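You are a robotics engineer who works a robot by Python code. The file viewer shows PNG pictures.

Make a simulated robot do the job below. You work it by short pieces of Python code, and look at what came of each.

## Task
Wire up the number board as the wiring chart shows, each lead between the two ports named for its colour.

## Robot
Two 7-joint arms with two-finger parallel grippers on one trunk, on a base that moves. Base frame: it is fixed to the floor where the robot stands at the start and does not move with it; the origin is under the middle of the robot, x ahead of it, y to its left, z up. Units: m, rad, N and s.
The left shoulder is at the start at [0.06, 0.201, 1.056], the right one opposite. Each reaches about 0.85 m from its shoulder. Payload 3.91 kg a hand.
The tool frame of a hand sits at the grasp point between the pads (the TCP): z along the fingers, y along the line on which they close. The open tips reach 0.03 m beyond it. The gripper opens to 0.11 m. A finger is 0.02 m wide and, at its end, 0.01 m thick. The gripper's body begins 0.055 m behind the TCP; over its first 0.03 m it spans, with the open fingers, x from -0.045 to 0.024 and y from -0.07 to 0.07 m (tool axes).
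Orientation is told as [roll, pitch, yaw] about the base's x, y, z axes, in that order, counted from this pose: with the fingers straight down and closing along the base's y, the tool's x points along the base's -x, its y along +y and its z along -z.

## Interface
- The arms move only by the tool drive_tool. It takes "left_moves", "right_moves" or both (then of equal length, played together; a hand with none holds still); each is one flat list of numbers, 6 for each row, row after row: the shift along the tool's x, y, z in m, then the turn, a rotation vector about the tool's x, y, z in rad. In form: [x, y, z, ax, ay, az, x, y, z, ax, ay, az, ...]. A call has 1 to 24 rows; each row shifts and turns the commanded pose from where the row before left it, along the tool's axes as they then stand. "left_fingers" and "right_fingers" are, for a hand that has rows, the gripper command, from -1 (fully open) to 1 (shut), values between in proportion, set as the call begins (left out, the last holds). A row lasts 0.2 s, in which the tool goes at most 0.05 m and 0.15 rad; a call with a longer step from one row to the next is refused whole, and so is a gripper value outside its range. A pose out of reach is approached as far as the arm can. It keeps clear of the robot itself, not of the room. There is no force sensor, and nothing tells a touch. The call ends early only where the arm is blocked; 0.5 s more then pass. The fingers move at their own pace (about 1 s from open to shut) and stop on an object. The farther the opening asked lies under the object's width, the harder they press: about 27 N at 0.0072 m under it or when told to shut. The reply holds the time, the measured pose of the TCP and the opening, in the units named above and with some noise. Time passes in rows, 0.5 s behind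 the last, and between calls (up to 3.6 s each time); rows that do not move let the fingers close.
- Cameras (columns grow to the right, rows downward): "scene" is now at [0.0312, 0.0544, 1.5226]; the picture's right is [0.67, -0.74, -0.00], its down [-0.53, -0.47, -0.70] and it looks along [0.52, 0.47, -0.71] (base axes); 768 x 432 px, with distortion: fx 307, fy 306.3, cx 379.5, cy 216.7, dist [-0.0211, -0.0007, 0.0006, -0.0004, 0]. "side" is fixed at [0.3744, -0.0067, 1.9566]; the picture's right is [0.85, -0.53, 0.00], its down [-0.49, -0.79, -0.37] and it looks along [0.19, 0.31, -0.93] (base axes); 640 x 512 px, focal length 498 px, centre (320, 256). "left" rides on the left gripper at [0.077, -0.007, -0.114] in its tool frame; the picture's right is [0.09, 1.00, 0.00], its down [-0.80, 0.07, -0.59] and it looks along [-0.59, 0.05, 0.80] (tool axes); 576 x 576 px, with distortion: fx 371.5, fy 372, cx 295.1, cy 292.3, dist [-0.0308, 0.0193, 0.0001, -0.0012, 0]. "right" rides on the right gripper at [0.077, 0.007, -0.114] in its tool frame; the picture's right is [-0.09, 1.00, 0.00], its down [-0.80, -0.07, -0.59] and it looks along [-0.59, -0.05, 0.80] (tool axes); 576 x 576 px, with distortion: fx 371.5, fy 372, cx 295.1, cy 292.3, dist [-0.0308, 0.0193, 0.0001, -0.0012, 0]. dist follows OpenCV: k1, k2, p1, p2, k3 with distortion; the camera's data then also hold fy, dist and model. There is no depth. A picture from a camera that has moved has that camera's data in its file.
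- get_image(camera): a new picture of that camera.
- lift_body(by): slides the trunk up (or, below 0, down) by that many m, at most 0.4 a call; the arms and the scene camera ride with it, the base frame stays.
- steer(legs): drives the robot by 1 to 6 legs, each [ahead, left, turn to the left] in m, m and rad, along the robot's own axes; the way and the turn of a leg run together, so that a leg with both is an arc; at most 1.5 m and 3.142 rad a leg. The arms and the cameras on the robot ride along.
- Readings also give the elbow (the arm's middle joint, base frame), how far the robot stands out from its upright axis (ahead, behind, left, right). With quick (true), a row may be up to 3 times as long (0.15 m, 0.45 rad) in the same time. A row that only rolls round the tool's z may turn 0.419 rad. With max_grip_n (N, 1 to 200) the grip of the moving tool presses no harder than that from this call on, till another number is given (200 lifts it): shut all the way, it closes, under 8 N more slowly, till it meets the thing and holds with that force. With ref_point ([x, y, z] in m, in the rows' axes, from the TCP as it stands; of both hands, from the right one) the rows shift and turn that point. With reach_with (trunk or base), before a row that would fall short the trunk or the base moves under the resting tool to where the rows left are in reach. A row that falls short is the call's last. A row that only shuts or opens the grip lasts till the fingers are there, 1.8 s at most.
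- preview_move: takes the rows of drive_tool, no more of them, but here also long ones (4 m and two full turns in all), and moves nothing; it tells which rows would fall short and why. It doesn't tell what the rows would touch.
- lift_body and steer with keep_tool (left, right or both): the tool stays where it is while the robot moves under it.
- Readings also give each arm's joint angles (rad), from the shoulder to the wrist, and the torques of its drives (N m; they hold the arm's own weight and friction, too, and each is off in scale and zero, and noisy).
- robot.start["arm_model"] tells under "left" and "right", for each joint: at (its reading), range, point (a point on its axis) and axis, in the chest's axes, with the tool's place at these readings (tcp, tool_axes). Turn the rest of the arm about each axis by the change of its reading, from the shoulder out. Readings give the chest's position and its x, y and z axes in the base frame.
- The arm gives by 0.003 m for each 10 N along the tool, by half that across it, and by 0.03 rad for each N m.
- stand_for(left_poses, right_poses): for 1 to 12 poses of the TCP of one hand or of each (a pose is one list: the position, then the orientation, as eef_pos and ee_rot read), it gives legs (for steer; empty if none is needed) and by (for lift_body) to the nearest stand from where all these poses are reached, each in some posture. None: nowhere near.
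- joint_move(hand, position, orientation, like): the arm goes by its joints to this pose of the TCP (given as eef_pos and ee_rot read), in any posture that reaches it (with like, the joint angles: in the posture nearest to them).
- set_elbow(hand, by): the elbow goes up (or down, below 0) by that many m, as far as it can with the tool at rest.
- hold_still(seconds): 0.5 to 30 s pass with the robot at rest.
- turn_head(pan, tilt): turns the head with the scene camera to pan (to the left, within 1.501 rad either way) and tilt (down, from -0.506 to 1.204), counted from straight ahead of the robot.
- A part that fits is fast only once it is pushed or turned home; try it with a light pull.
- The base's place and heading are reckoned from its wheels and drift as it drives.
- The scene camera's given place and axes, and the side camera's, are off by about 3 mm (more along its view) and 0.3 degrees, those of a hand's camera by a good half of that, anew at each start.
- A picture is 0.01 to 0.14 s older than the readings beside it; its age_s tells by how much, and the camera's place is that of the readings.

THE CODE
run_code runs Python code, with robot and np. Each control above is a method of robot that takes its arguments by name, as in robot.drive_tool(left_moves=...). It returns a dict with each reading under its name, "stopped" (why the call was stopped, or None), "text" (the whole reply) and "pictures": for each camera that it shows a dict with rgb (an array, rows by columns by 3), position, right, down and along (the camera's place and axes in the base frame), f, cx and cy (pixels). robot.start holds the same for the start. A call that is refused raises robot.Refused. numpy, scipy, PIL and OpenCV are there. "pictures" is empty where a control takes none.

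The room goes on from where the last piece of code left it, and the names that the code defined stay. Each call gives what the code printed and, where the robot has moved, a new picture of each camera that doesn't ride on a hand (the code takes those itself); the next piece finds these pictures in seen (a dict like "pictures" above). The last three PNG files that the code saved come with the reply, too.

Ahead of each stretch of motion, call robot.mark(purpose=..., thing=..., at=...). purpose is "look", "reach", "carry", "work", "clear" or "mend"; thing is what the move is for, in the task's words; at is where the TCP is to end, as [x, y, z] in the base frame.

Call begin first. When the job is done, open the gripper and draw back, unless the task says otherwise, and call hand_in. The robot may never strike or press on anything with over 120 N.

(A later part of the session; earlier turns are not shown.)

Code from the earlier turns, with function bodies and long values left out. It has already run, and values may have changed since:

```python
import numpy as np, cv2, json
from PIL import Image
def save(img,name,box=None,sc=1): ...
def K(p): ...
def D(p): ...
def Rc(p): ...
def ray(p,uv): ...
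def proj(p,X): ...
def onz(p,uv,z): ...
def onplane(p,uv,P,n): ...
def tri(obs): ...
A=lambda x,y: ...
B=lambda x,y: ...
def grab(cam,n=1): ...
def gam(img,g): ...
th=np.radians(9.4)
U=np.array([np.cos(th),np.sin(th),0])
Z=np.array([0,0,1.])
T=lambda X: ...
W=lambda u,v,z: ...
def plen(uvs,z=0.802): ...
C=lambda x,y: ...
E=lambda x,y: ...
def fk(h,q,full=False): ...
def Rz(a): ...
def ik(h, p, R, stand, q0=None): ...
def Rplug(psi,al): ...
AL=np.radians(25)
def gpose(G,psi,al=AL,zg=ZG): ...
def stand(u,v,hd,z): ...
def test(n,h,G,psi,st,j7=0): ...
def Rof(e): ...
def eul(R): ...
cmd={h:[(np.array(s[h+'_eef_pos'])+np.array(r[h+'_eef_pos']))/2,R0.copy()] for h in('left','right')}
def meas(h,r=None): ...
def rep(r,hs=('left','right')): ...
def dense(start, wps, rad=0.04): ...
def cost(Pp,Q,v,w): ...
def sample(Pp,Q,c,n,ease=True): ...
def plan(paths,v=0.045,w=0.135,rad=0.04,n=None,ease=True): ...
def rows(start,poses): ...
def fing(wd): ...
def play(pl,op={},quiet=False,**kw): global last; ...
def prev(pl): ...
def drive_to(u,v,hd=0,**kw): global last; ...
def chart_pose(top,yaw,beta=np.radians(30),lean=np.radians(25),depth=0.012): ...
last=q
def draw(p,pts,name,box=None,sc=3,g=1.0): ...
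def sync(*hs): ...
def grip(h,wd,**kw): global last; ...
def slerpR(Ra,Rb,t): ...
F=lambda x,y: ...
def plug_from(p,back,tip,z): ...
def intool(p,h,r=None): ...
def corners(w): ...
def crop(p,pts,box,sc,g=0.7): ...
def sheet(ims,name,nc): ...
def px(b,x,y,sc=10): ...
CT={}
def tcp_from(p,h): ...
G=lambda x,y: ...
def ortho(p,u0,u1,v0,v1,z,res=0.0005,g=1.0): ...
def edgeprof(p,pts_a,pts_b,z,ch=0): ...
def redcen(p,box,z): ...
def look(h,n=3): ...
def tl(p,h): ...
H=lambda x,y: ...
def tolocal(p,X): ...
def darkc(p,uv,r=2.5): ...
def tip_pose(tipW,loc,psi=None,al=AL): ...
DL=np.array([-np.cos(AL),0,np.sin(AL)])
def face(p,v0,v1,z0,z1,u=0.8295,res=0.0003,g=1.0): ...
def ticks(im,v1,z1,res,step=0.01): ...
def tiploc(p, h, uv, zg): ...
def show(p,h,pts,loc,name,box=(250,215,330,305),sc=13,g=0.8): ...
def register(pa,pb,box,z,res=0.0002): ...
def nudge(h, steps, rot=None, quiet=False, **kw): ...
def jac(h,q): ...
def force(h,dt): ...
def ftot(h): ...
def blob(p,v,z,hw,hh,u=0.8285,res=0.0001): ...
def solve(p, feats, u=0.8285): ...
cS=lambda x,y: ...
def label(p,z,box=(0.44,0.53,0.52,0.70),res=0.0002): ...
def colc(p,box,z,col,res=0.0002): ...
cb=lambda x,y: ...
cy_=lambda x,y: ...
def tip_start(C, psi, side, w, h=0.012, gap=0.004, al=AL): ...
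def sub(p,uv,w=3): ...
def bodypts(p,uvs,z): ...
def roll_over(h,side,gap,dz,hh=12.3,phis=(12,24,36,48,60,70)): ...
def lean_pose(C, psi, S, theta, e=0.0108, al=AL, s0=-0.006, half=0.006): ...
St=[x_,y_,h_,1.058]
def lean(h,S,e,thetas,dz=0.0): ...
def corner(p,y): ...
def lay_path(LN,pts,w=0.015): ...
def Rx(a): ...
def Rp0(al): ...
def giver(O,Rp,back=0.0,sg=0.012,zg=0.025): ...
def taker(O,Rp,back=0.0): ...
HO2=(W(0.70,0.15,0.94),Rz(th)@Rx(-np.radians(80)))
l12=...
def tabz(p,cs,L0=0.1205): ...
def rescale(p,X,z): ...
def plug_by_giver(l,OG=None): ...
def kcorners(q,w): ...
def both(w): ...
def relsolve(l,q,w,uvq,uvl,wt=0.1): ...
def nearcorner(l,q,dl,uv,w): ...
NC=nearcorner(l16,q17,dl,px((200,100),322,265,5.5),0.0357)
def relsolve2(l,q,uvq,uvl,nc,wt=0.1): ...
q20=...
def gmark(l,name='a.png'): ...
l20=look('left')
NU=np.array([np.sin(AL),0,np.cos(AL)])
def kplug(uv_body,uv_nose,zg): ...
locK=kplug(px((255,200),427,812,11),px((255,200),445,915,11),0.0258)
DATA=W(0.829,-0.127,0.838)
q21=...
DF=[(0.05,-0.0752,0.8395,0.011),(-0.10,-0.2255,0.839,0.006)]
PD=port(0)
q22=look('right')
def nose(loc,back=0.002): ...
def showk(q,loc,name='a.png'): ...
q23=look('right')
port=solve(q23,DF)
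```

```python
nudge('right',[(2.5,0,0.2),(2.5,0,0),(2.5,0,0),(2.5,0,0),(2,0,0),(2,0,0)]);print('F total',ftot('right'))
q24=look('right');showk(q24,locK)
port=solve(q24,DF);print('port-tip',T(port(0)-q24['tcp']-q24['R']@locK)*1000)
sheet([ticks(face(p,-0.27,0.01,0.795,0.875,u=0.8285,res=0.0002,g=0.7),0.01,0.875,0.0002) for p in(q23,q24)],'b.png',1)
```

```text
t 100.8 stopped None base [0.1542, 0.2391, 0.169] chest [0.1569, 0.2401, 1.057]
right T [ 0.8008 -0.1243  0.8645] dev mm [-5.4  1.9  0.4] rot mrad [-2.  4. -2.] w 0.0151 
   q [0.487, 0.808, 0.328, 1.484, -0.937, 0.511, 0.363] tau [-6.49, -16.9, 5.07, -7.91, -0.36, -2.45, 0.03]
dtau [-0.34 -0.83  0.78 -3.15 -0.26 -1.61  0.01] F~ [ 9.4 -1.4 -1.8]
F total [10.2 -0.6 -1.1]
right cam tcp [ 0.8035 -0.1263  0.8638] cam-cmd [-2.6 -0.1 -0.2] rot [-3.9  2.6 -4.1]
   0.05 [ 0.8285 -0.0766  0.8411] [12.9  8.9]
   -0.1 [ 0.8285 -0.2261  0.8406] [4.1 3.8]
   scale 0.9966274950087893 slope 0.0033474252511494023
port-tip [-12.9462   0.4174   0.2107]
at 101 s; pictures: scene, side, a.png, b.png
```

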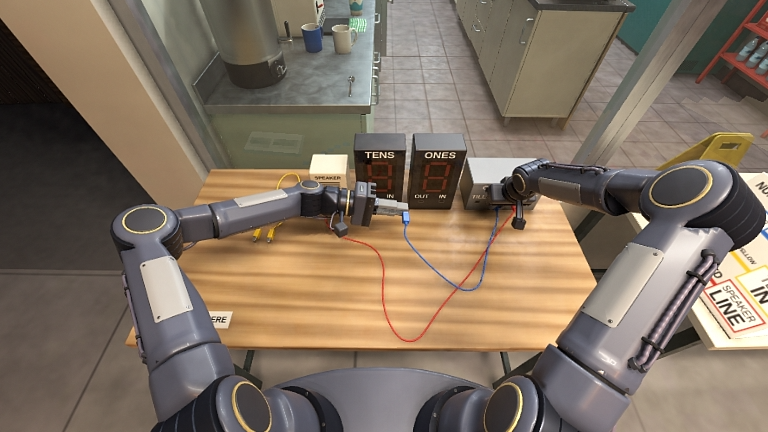

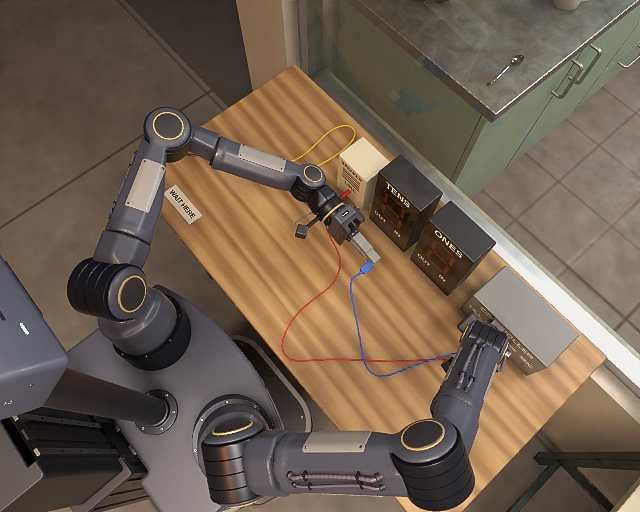

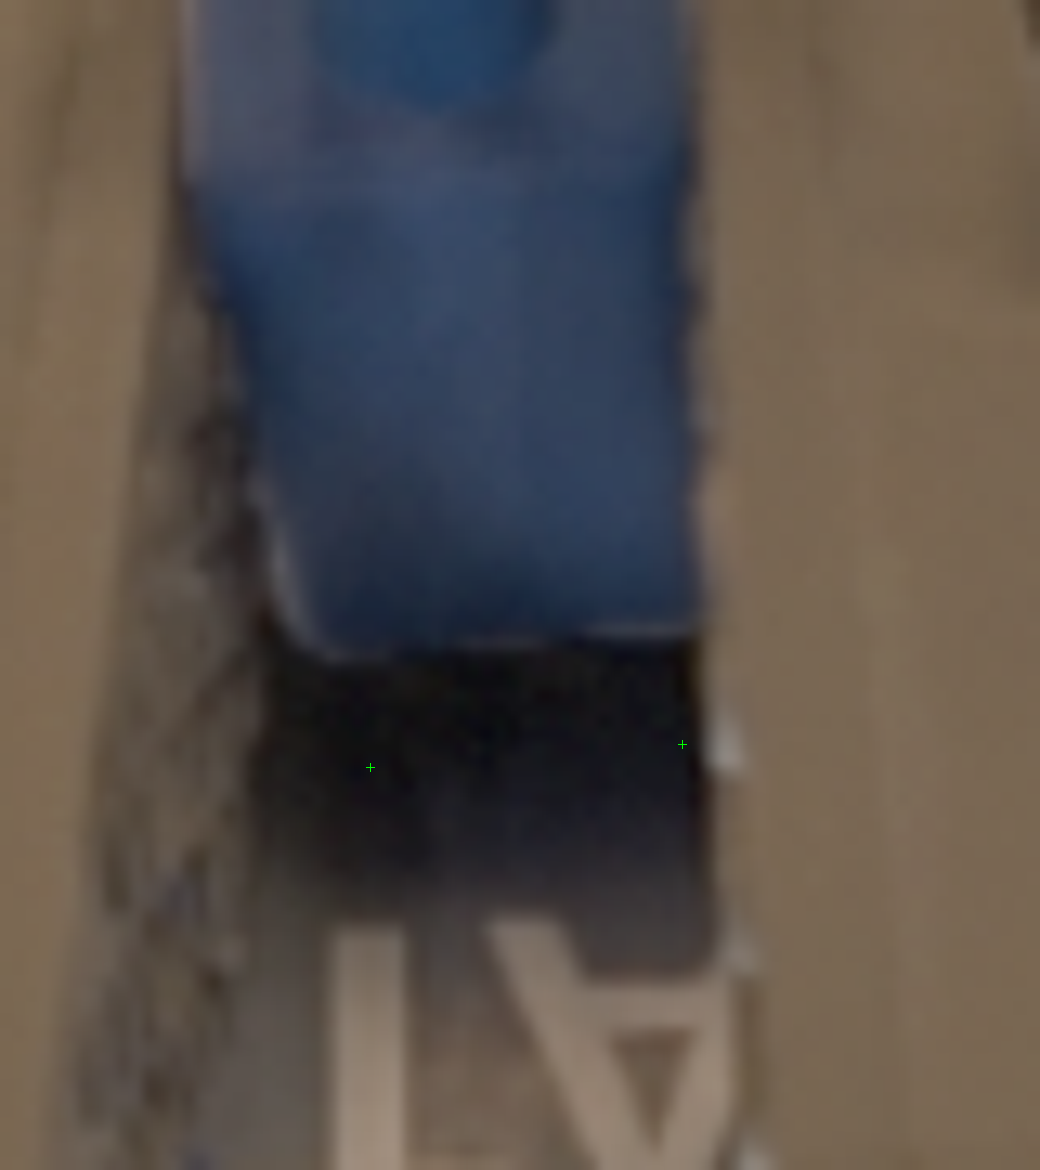

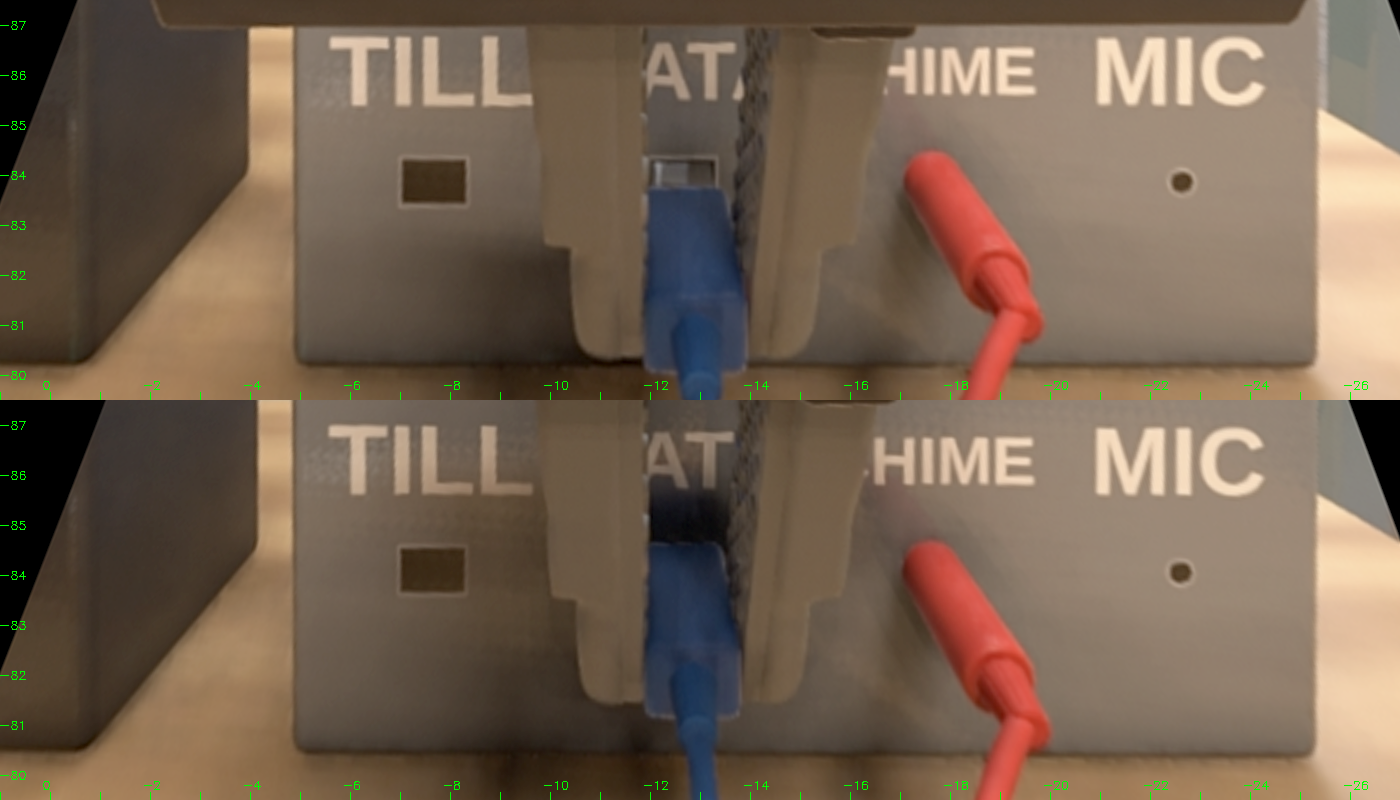

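```python
def depth(h,feats,loc,m=0):
    q=look(h);port=solve(q,feats);e=T(port(m)-q['tcp']-q['R']@loc)*1000;print('port-tip',e,'F total',ftot(h));return q,e
nudge('right',[(2,0,0),(2,0,0)],quiet=True);q25,e1=depth('right',DF,locK)
nudge('right',[(-4,0,0),(-3,0,0),(-2,0,0)],quiet=True);q26,e2=depth('right',DF,locK)
sheet([ticks(face(p,-0.20,-0.05,0.81,0.865,u=0.8285,res=0.00012,g=0.7),-0.05,0.865,0.00012) for p in(q24,q25,q26)],'b.png',1)
```

```text
dtau [-0.7  -0.31  0.45 -2.92 -0.33 -1.8   0.02] F~ [10.7 -1.2 -3.2]
right cam tcp [ 0.8042 -0.1269  0.863 ] cam-cmd [-6.  -0.8 -1.1] rot [-1.5 12.9 -2.2]
   0.05 [ 0.8285 -0.0771  0.84  ] [12.9  9. ]
   -0.1 [ 0.8285 -0.2263  0.8397] [4.1 3.7]
   scale 0.9943630810261707 slope 0.00213242996837801
port-tip [-12.9945   0.4544   0.2623] F total [20.8 -1.8 -4.2]
dtau [ 1.1   0.45 -1.99  6.27  0.44  3.29  0.03] F~ [-20.3   1.8   5.4]
right cam tcp [ 0.8028 -0.1262  0.8628] cam-cmd [ 1.7 -0.1 -1.3] rot [-3.8 -1.8 -3.7]
   0.05 [ 0.8285 -0.0763  0.8396] [12.9  9. ]
   -0.1 [ 0.8285 -0.2265  0.8392] [4.1 3.8]
   scale 1.0011760240097927 slope 0.002641991043384161
port-tip [-13.0151   0.4263   0.1291] F total [ 0.9 -0.   1. ]
at 102 s; pictures: scene, side, b.png
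```

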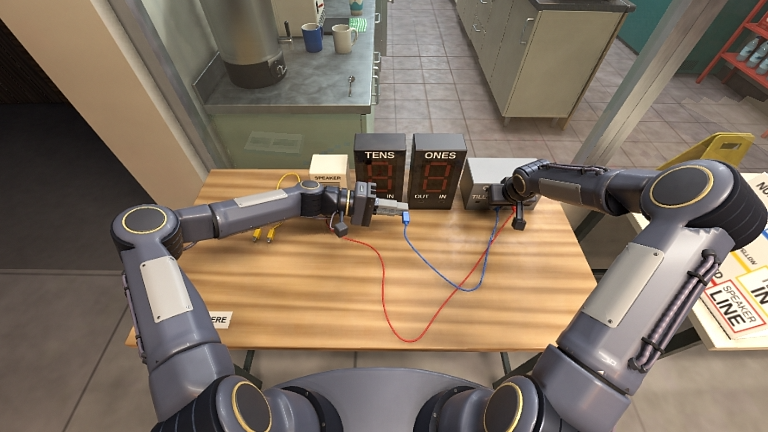

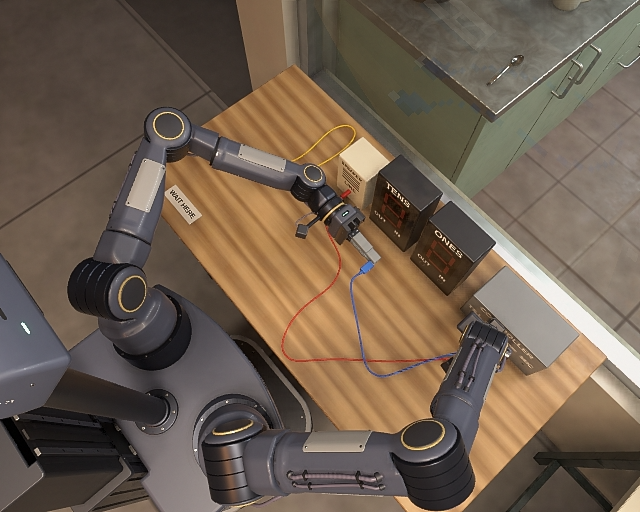

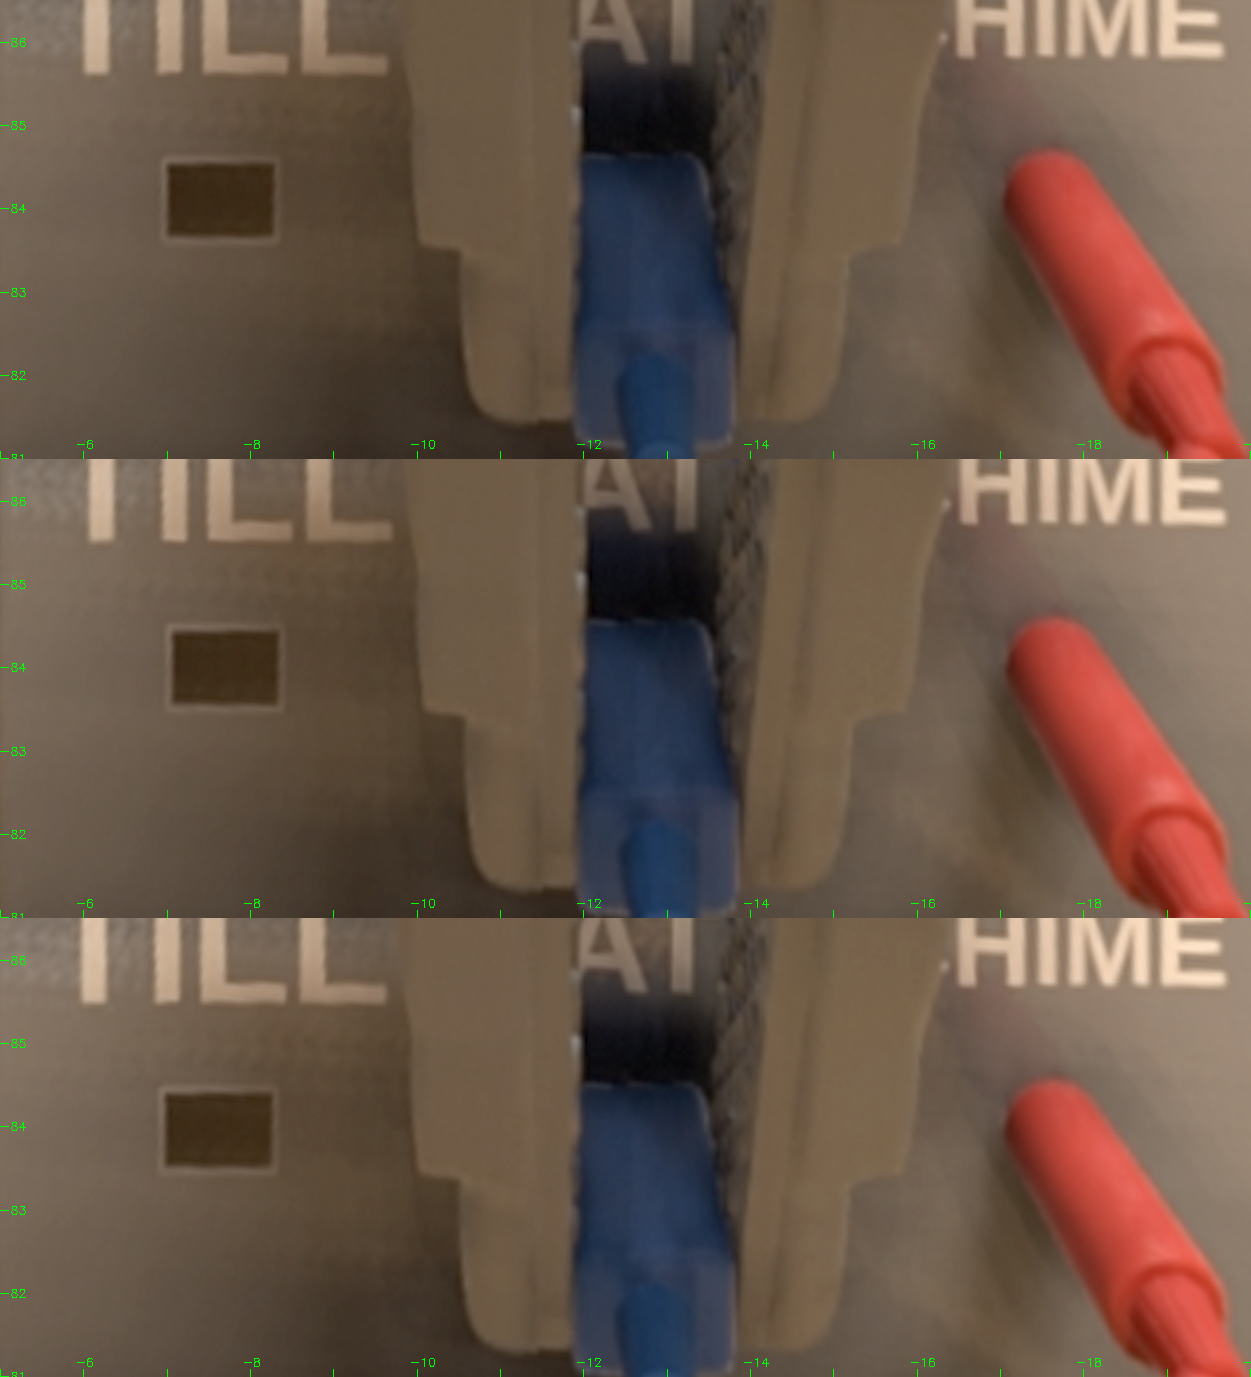

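```python
nudge('right',[(-1.9,0,0)],quiet=True);q27,e3=depth('right',DF,locK)
```

```text
dtau [ 0.44  0.52 -0.48  3.3   0.32  1.74 -0.02] F~ [-10.9   1.6   3. ]
right cam tcp [ 0.8031 -0.1269  0.8633] cam-cmd [ 3.9 -0.8 -0.7] rot [ -2.4 -13.2  -5.7]
   0.05 [ 0.8285 -0.0772  0.8411] [12.9  8.9]
   -0.1 [ 0.8285 -0.2267  0.8405] [4.1 3.7]
   scale 0.9963670211114212 slope 0.0040889505507406675
port-tip [-12.8623   0.4365   0.071 ] F total [-10.1   1.6   4. ]
at 103 s; pictures: scene, side
```

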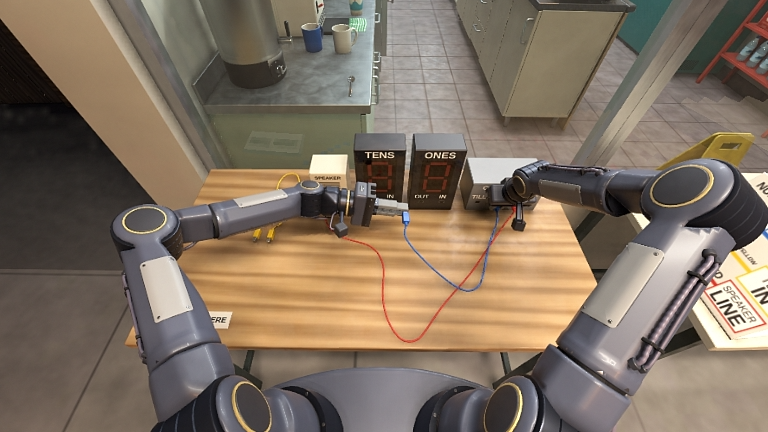

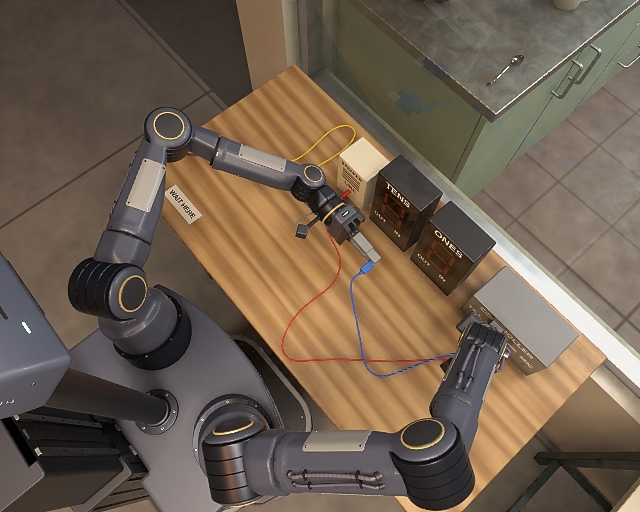

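```python
robot.mark(purpose="clear",thing="blue lead's plug in CONTROLLER DATA",at=[float(x) for x in cmd['right'][0]-0.05*cmd['right'][1][:,2]])
nudge('right',[(2.0,0,0),(0,0,0)],op={'right':0.036},quiet=True);print(last['right_grip_width'])
q28=look('right');draw(q28,[],'b.png',(200,170,400,330),6)
l21=look('left');O,Rp=plug_by_giver(l21)
cmd['right']=[q28['tcp'],q28['R']];p_,R_=cmd['right']
wr=[(p_-0.05*R_[:,2]-0.015*U,R_),taker(O,Rp,0.085),taker(O,Rp,0.025)]
pl=plan({'right':wr},v=0.04,rad=0.03);o=prev(pl)
if 'every row' in o['text'] and last['right_grip_width']>0.03:
    robot.mark(purpose="reach",thing="blue lead, second plug, across its broad side",at=[float(x) for x in taker(O,Rp)[0]])
    play(pl);l22,q29=both(0.0357)
```

```text
dtau [ 0.34 -0.52  0.89 -3.35 -0.16 -1.21 -0.03] F~ [ 8.2 -1.7 -1.7]
0.0356
right cam tcp [ 0.8013 -0.1252  0.8621] cam-cmd [ 0.1  0.9 -2. ] rot [-2.6 -5.1 -7.4]
left cam tcp [0.716  0.172  0.9435] cam-cmd [ 3.7 -2.6 -0.8] rot [1.7 2.2 1.7]
12 rows: every row is in reach
t 106.4 stopped None base [0.1543, 0.2391, 0.169] chest [0.1579, 0.2407, 1.0582]
right T [0.6632 0.1412 0.9834] dev mm [-4.   1.8  0.4] rot mrad [4. 2. 7.] w 0.0356 
   q [-0.024, 0.471, 0.429, 1.986, -1.005, 0.593, 1.162] tau [-4.03, -10.96, 3.14, -4.69, -0.18, -0.54, 0.04]
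left cam tcp [0.7161 0.1722 0.9436] cam-cmd [ 3.8 -2.4 -0.8] rot [1.4 2.1 1.8]
right cam tcp [0.6667 0.1393 0.9825] cam-cmd [-0.5 -0.1 -0.4] rot [3.  2.4 4.9]
at 106 s; pictures: scene, side, b.png, a.png
```

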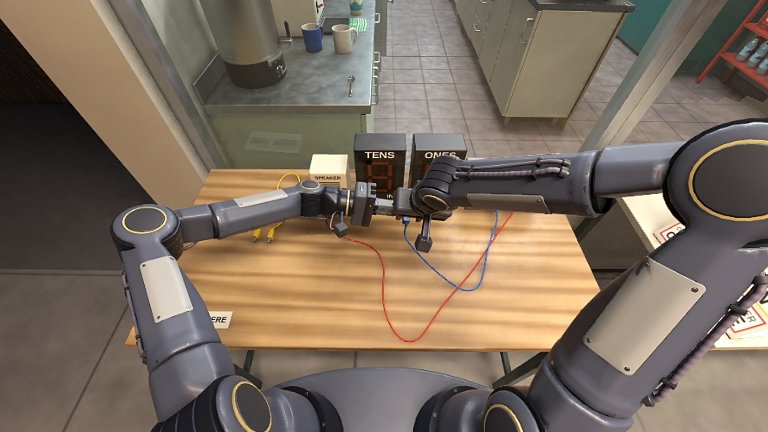

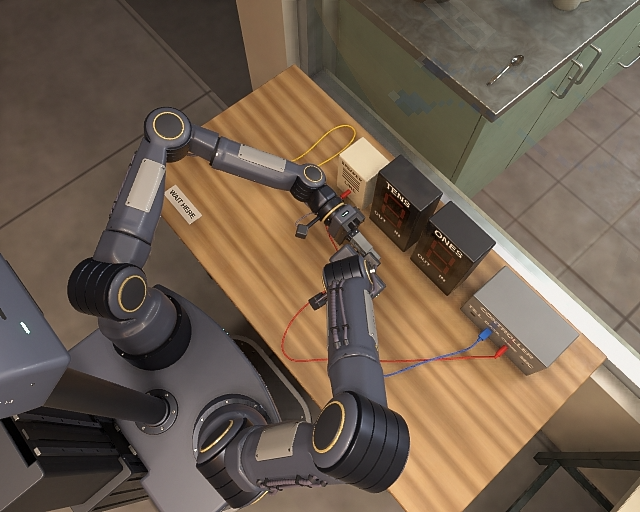

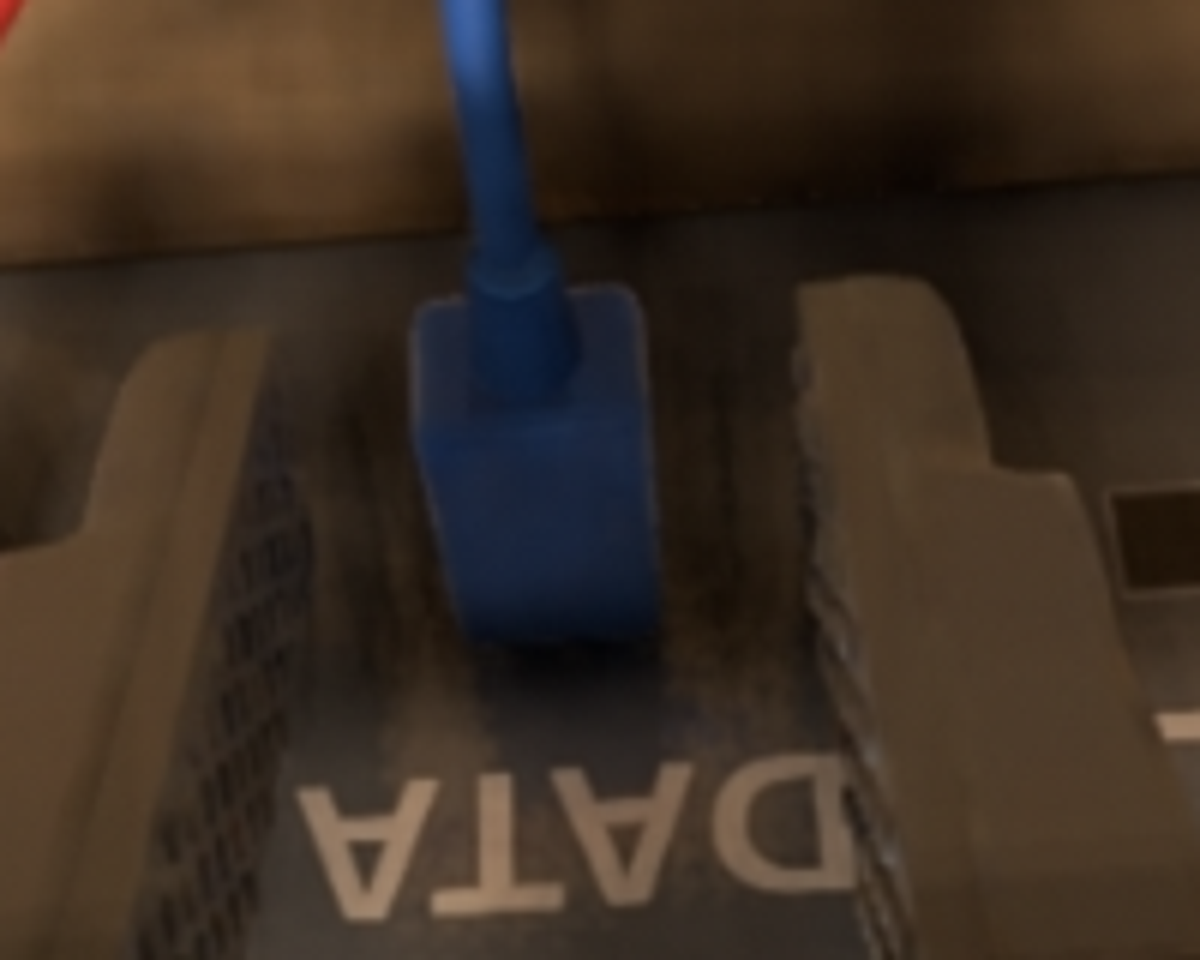

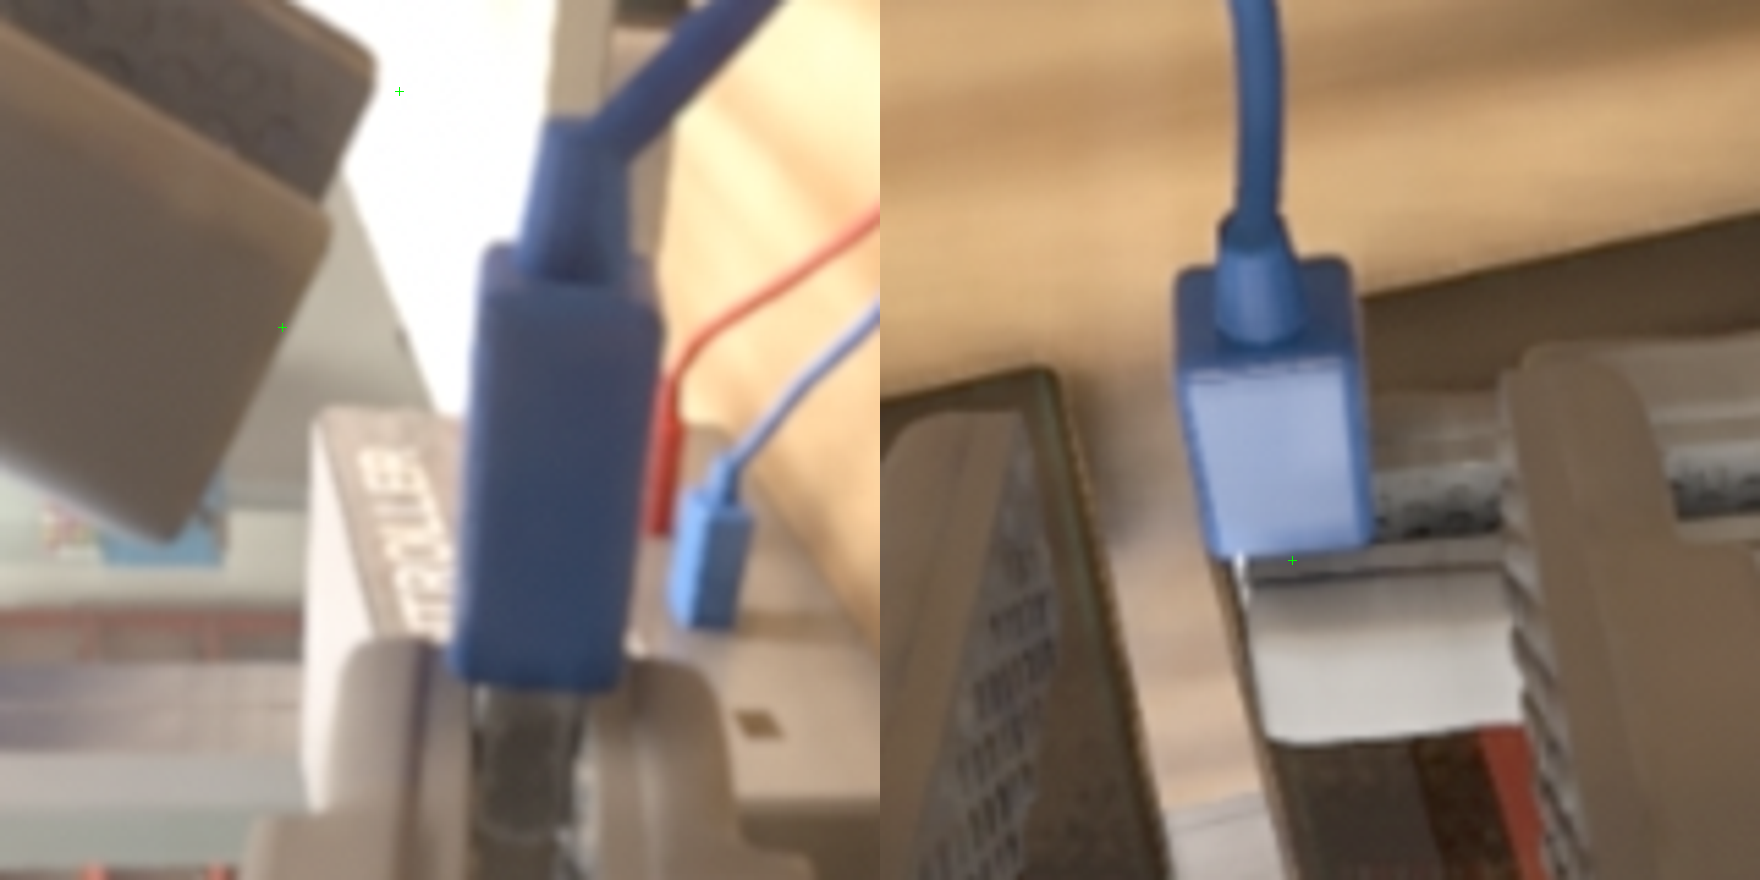

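```python
dl,Ok,Rk=relsolve2(l22,q29,px((220,150),412,552,5.5),px((200,100),333,220,5.5),NC)
O,Rp=plug_by_giver(l22)
cmd['right']=[q29['tcp']+dl,q29['R']]
SK=-0.0165;ZK=0.0243
play(plan({'right':[taker(O,Rp,0.012),taker(O,Rp)]},v=0.012,rad=0.005))
l23,q30=both(0.0357)
```

```text
offset [-1.1627 -0.28    1.5292] res [ 0.1  0.4 -0.1 -0.   0.2 -0.2  0.2] O in K [-0.0158  0.0001  0.0575] zg 0.050130232658945034 s 0.017405903531993172 axis err mrad [-1.4134 -4.2261 -3.0656]
t 107.6 stopped None base [0.1543, 0.2391, 0.169] chest [0.158, 0.2407, 1.0582]
right T [0.6742 0.1462 0.9611] dev mm [-2.9  2.8  0.2] rot mrad [4. 2. 7.] w 0.0356 
   q [-0.051, 0.536, 0.379, 1.97, -1.077, 0.552, 1.218] tau [-4.79, -10.91, 2.9, -4.48, -0.28, -0.54, 0.09]
left cam tcp [0.7162 0.1722 0.9436] cam-cmd [ 3.9 -2.4 -0.8] rot [1.4 2.2 1.8]
right cam tcp [0.6773 0.1432 0.963 ] cam-cmd [ 0.1 -0.2  2. ] rot [3.  2.4 5.4]
at 108 s; pictures: scene, side, a.png
```

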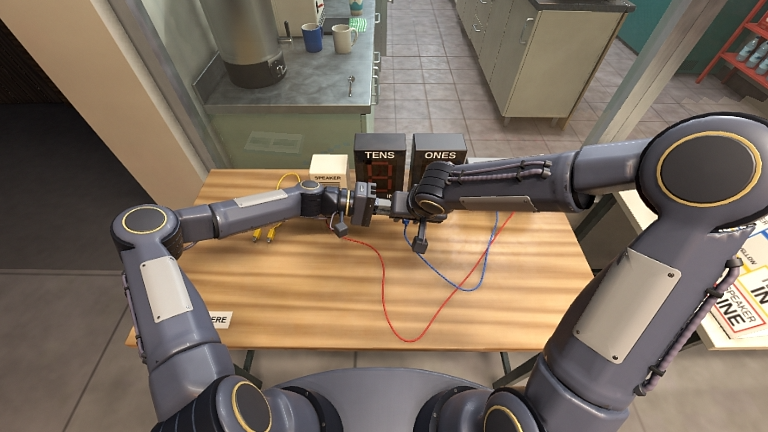

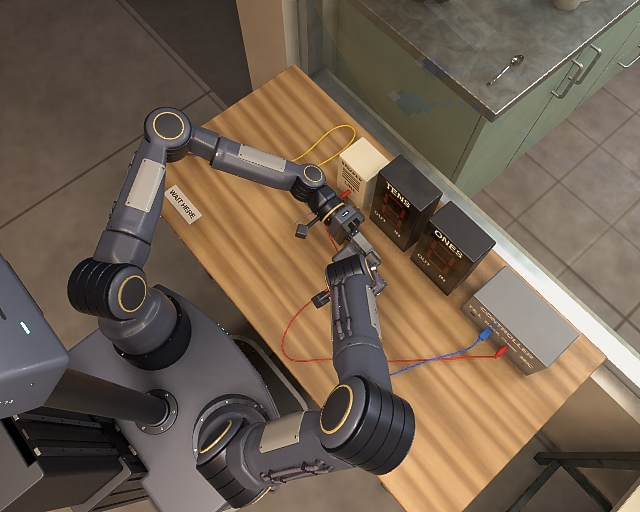

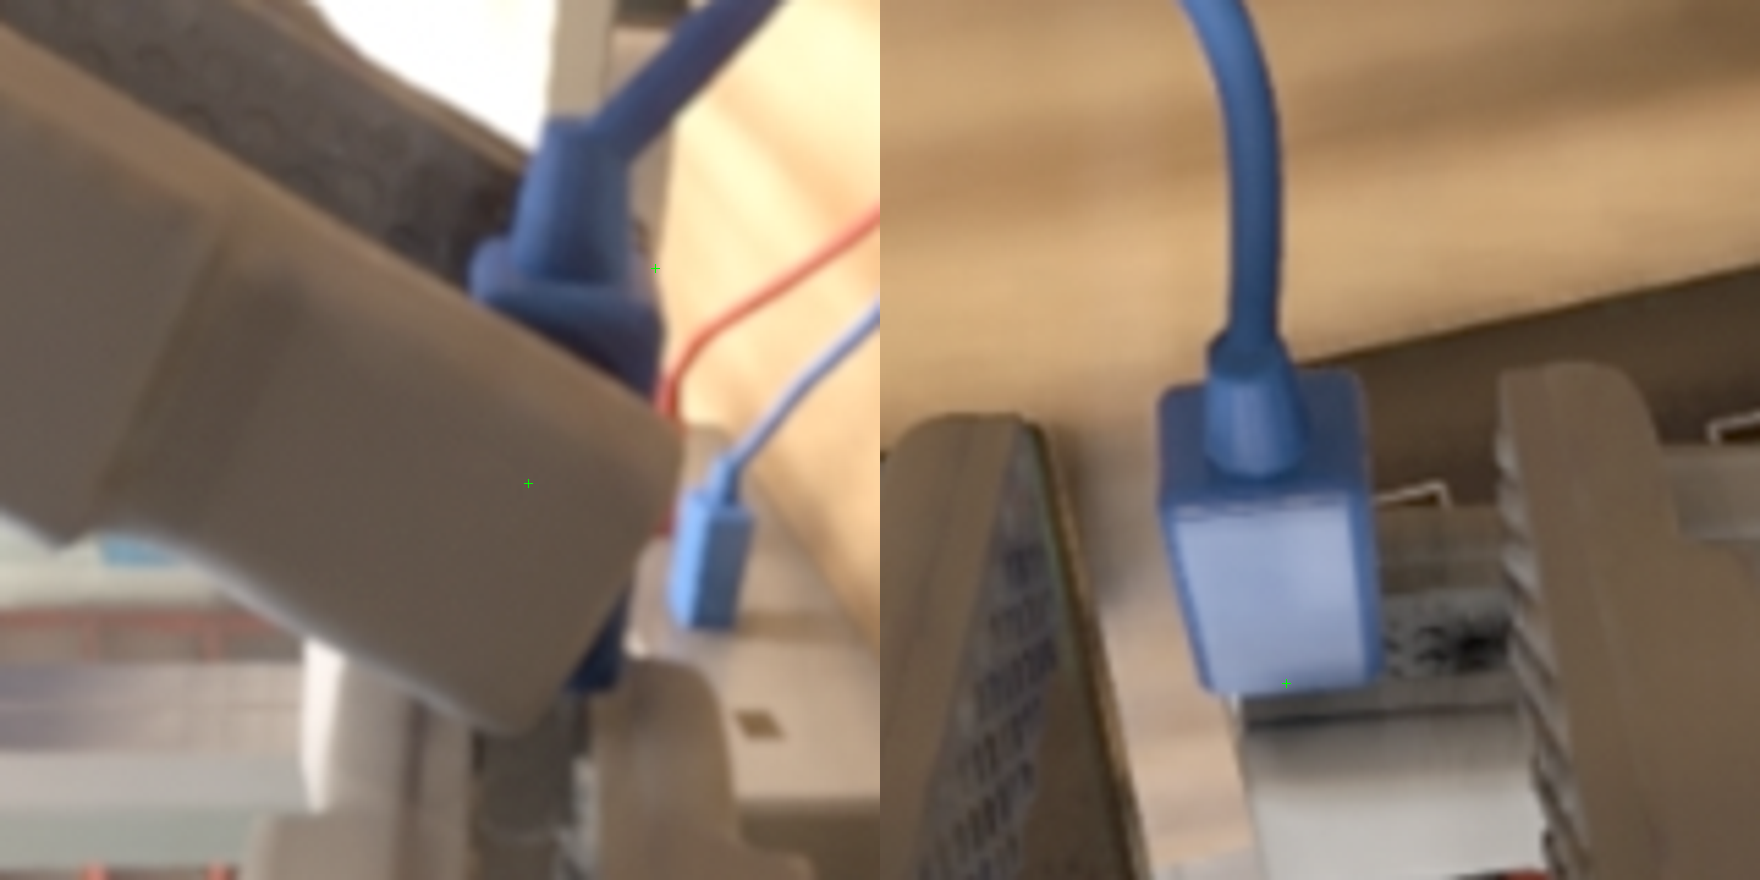

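```python
dl2,Ok,Rk=relsolve2(l23,q30,px((220,150),412,689,5.5),px((200,100),688,428,5.5),NC)
robot.mark(purpose="work",thing="blue lead, second plug: hand-over",at=[float(x) for x in cmd['right'][0]])
if abs(Ok[1])<0.001:
    grip('right',0.0)
    if 0.014<last['right_grip_width']<0.0175:
        grip('left',0.026)
        q31=look('right');draw(q31,[],'b.png',(255,200,335,300),11)
Oy1=W(0.7225,0.5575,0.808);Oy2=W(0.7195,0.517,0.808)
for nm,O_ in[('y1',Oy1),('y2',Oy2)]:
    for j7 in(2.7,-2.7):
        q,e1,e2,mg=ik('left',*giver(O_,Rz(th+np.radians(176)),sg=0.0125),St,[0.3,0.8,0,1.4,-0.4,0.9,j7]);print(nm,np.round(q,2),round(e1,4),round(e2,3),round(mg,2))
Image.fromarray(ortho(l12,0.68,0.77,0.49,0.58,0.8155,0.0001)).save('c.png')
```

```text
offset [-2.1009 -0.4798  0.5957] res [ 0.   0.  -0.2 -0.1  0.1 -0.   0. ] O in K [-0.0158  0.      0.0345] zg 0.027178848754003657 s 0.0174265169175435 axis err mrad [-1.3457 -4.8738 -2.9263]
t 108.3 stopped None base [0.1543, 0.2391, 0.169] chest [0.158, 0.2407, 1.0582]
right T [0.6756 0.1451 0.963 ] dev mm [-1.5  1.6  2.1] rot mrad [ 3. -6.  6.] w 0.0149 
   q [-0.056, 0.538, 0.37, 1.974, -1.094, 0.543, 1.234] tau [-4.43, -11.37, 3.09, -4.61, -0.21, -0.39, 0.06]
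t 109.1 stopped None base [0.1543, 0.2391, 0.169] chest [0.158, 0.2407, 1.0582]
left T [0.7146 0.1745 0.9413] dev mm [ 2.3 -0.1 -3. ] rot mrad [-1.  3.  2.] w 0.0259 
   q [0.548, 1.299, 0.922, 1.534, 0.26, 0.67, -0.337] tau [-5.3, -15.37, 7.15, -1.17, 0.81, 0.53, 0.04]
right cam tcp [0.6786 0.143  0.9613] cam-cmd [ 1.5 -0.4  0.4] rot [ 3.6 -4.5  3.6]
y1 [ 0.22  0.81 -0.12  1.47 -0.34  0.79  3.  ] 0.0 0.0 0.0
y1 [ 0.53  0.84  0.37  1.47 -0.79  0.93 -3.  ] 0.0 0.0 0.0
y2 [ 0.05  0.82 -0.26  1.53 -0.22  0.74  3.  ] 0.0 0.0 0.0
y2 [ 0.32  0.81  0.15  1.53 -0.63  0.83 -3.  ] 0.0 0.0 0.0
at 109 s; pictures: scene, side, b.png, c.png
```

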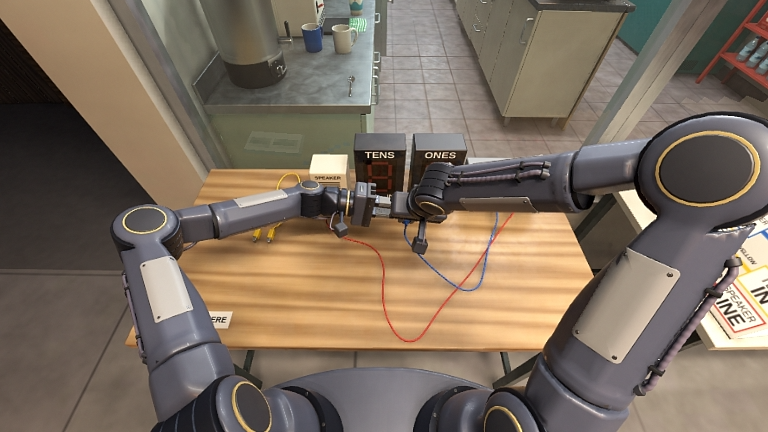

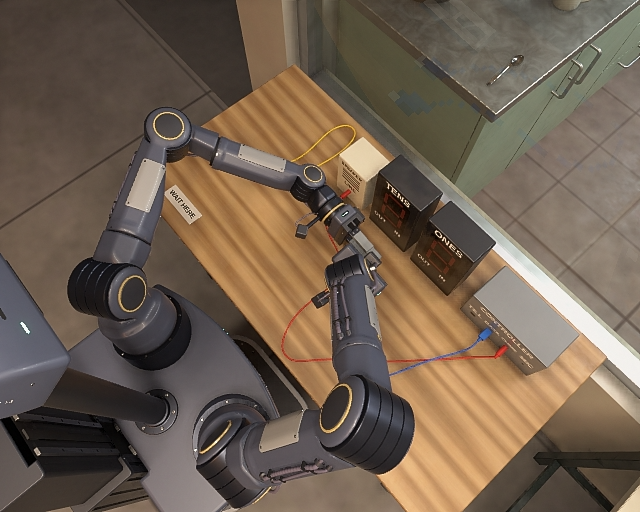

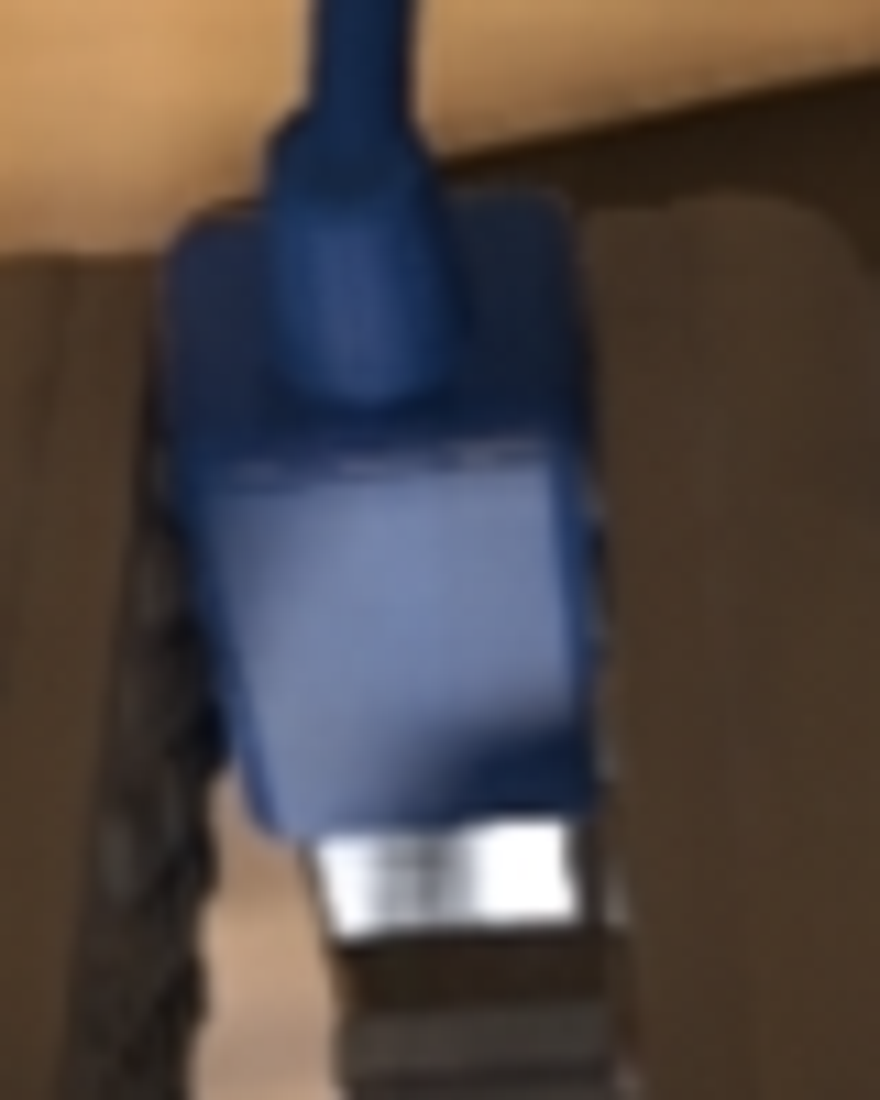

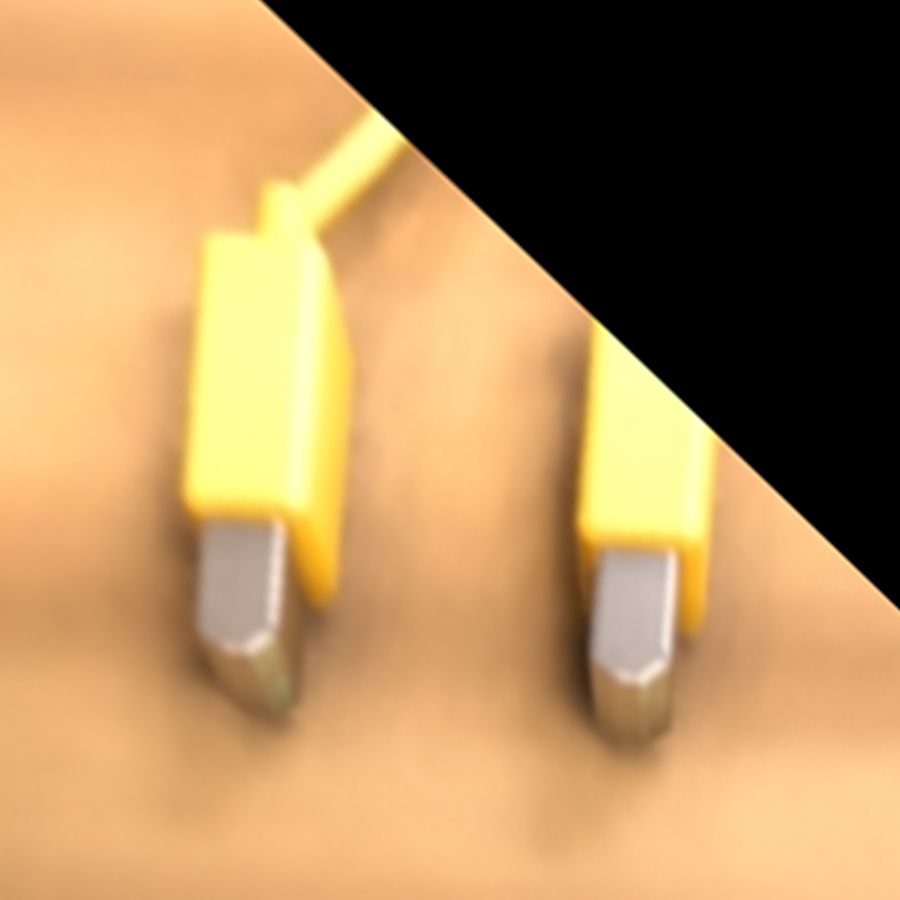

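```python
for h in ['left','right']:
    print(h, T(cmd[h][0]).round(4), np.round(cmd[h][1],3).tolist())
```

```text
left [0.7123 0.1746 0.9443] [[-0.987, -0.028, 0.161], [-0.163, 0.171, -0.972], [-0.0, -0.985, -0.174]]
right [0.6771 0.1435 0.9609] [[-0.907, -0.162, 0.389], [-0.077, 0.971, 0.226], [-0.414, 0.175, -0.893]]
at 109 s; pictures: none, as the robot has not moved
```

```python
q=look('right')
locK=kplug(px((255,200),430,826,11),px((255,200),455,928,11),0.0268)
print(locK)
showk(q,locK)
s=grab('scene',2); Image.fromarray(s['rgb']).resize((1536,864),Image.LANCZOS).save('b.png')
sd=grab('side',2); Image.fromarray(sd['rgb']).resize((1280,1024),Image.LANCZOS).save('c.png')
```

```text
right cam tcp [0.6786 0.143  0.9613] cam-cmd [ 1.5 -0.4  0.4] rot [ 3.6 -4.5  3.6]
body front [-0.0148 -0.0003  0.0337] 0.016355550965815747 nose top end [-0.0253 -0.0001  0.0386] 0.027949440033579156
[-0.027  -0.0001  0.0394]
at 109 s; pictures: a.png, b.png, c.png
```

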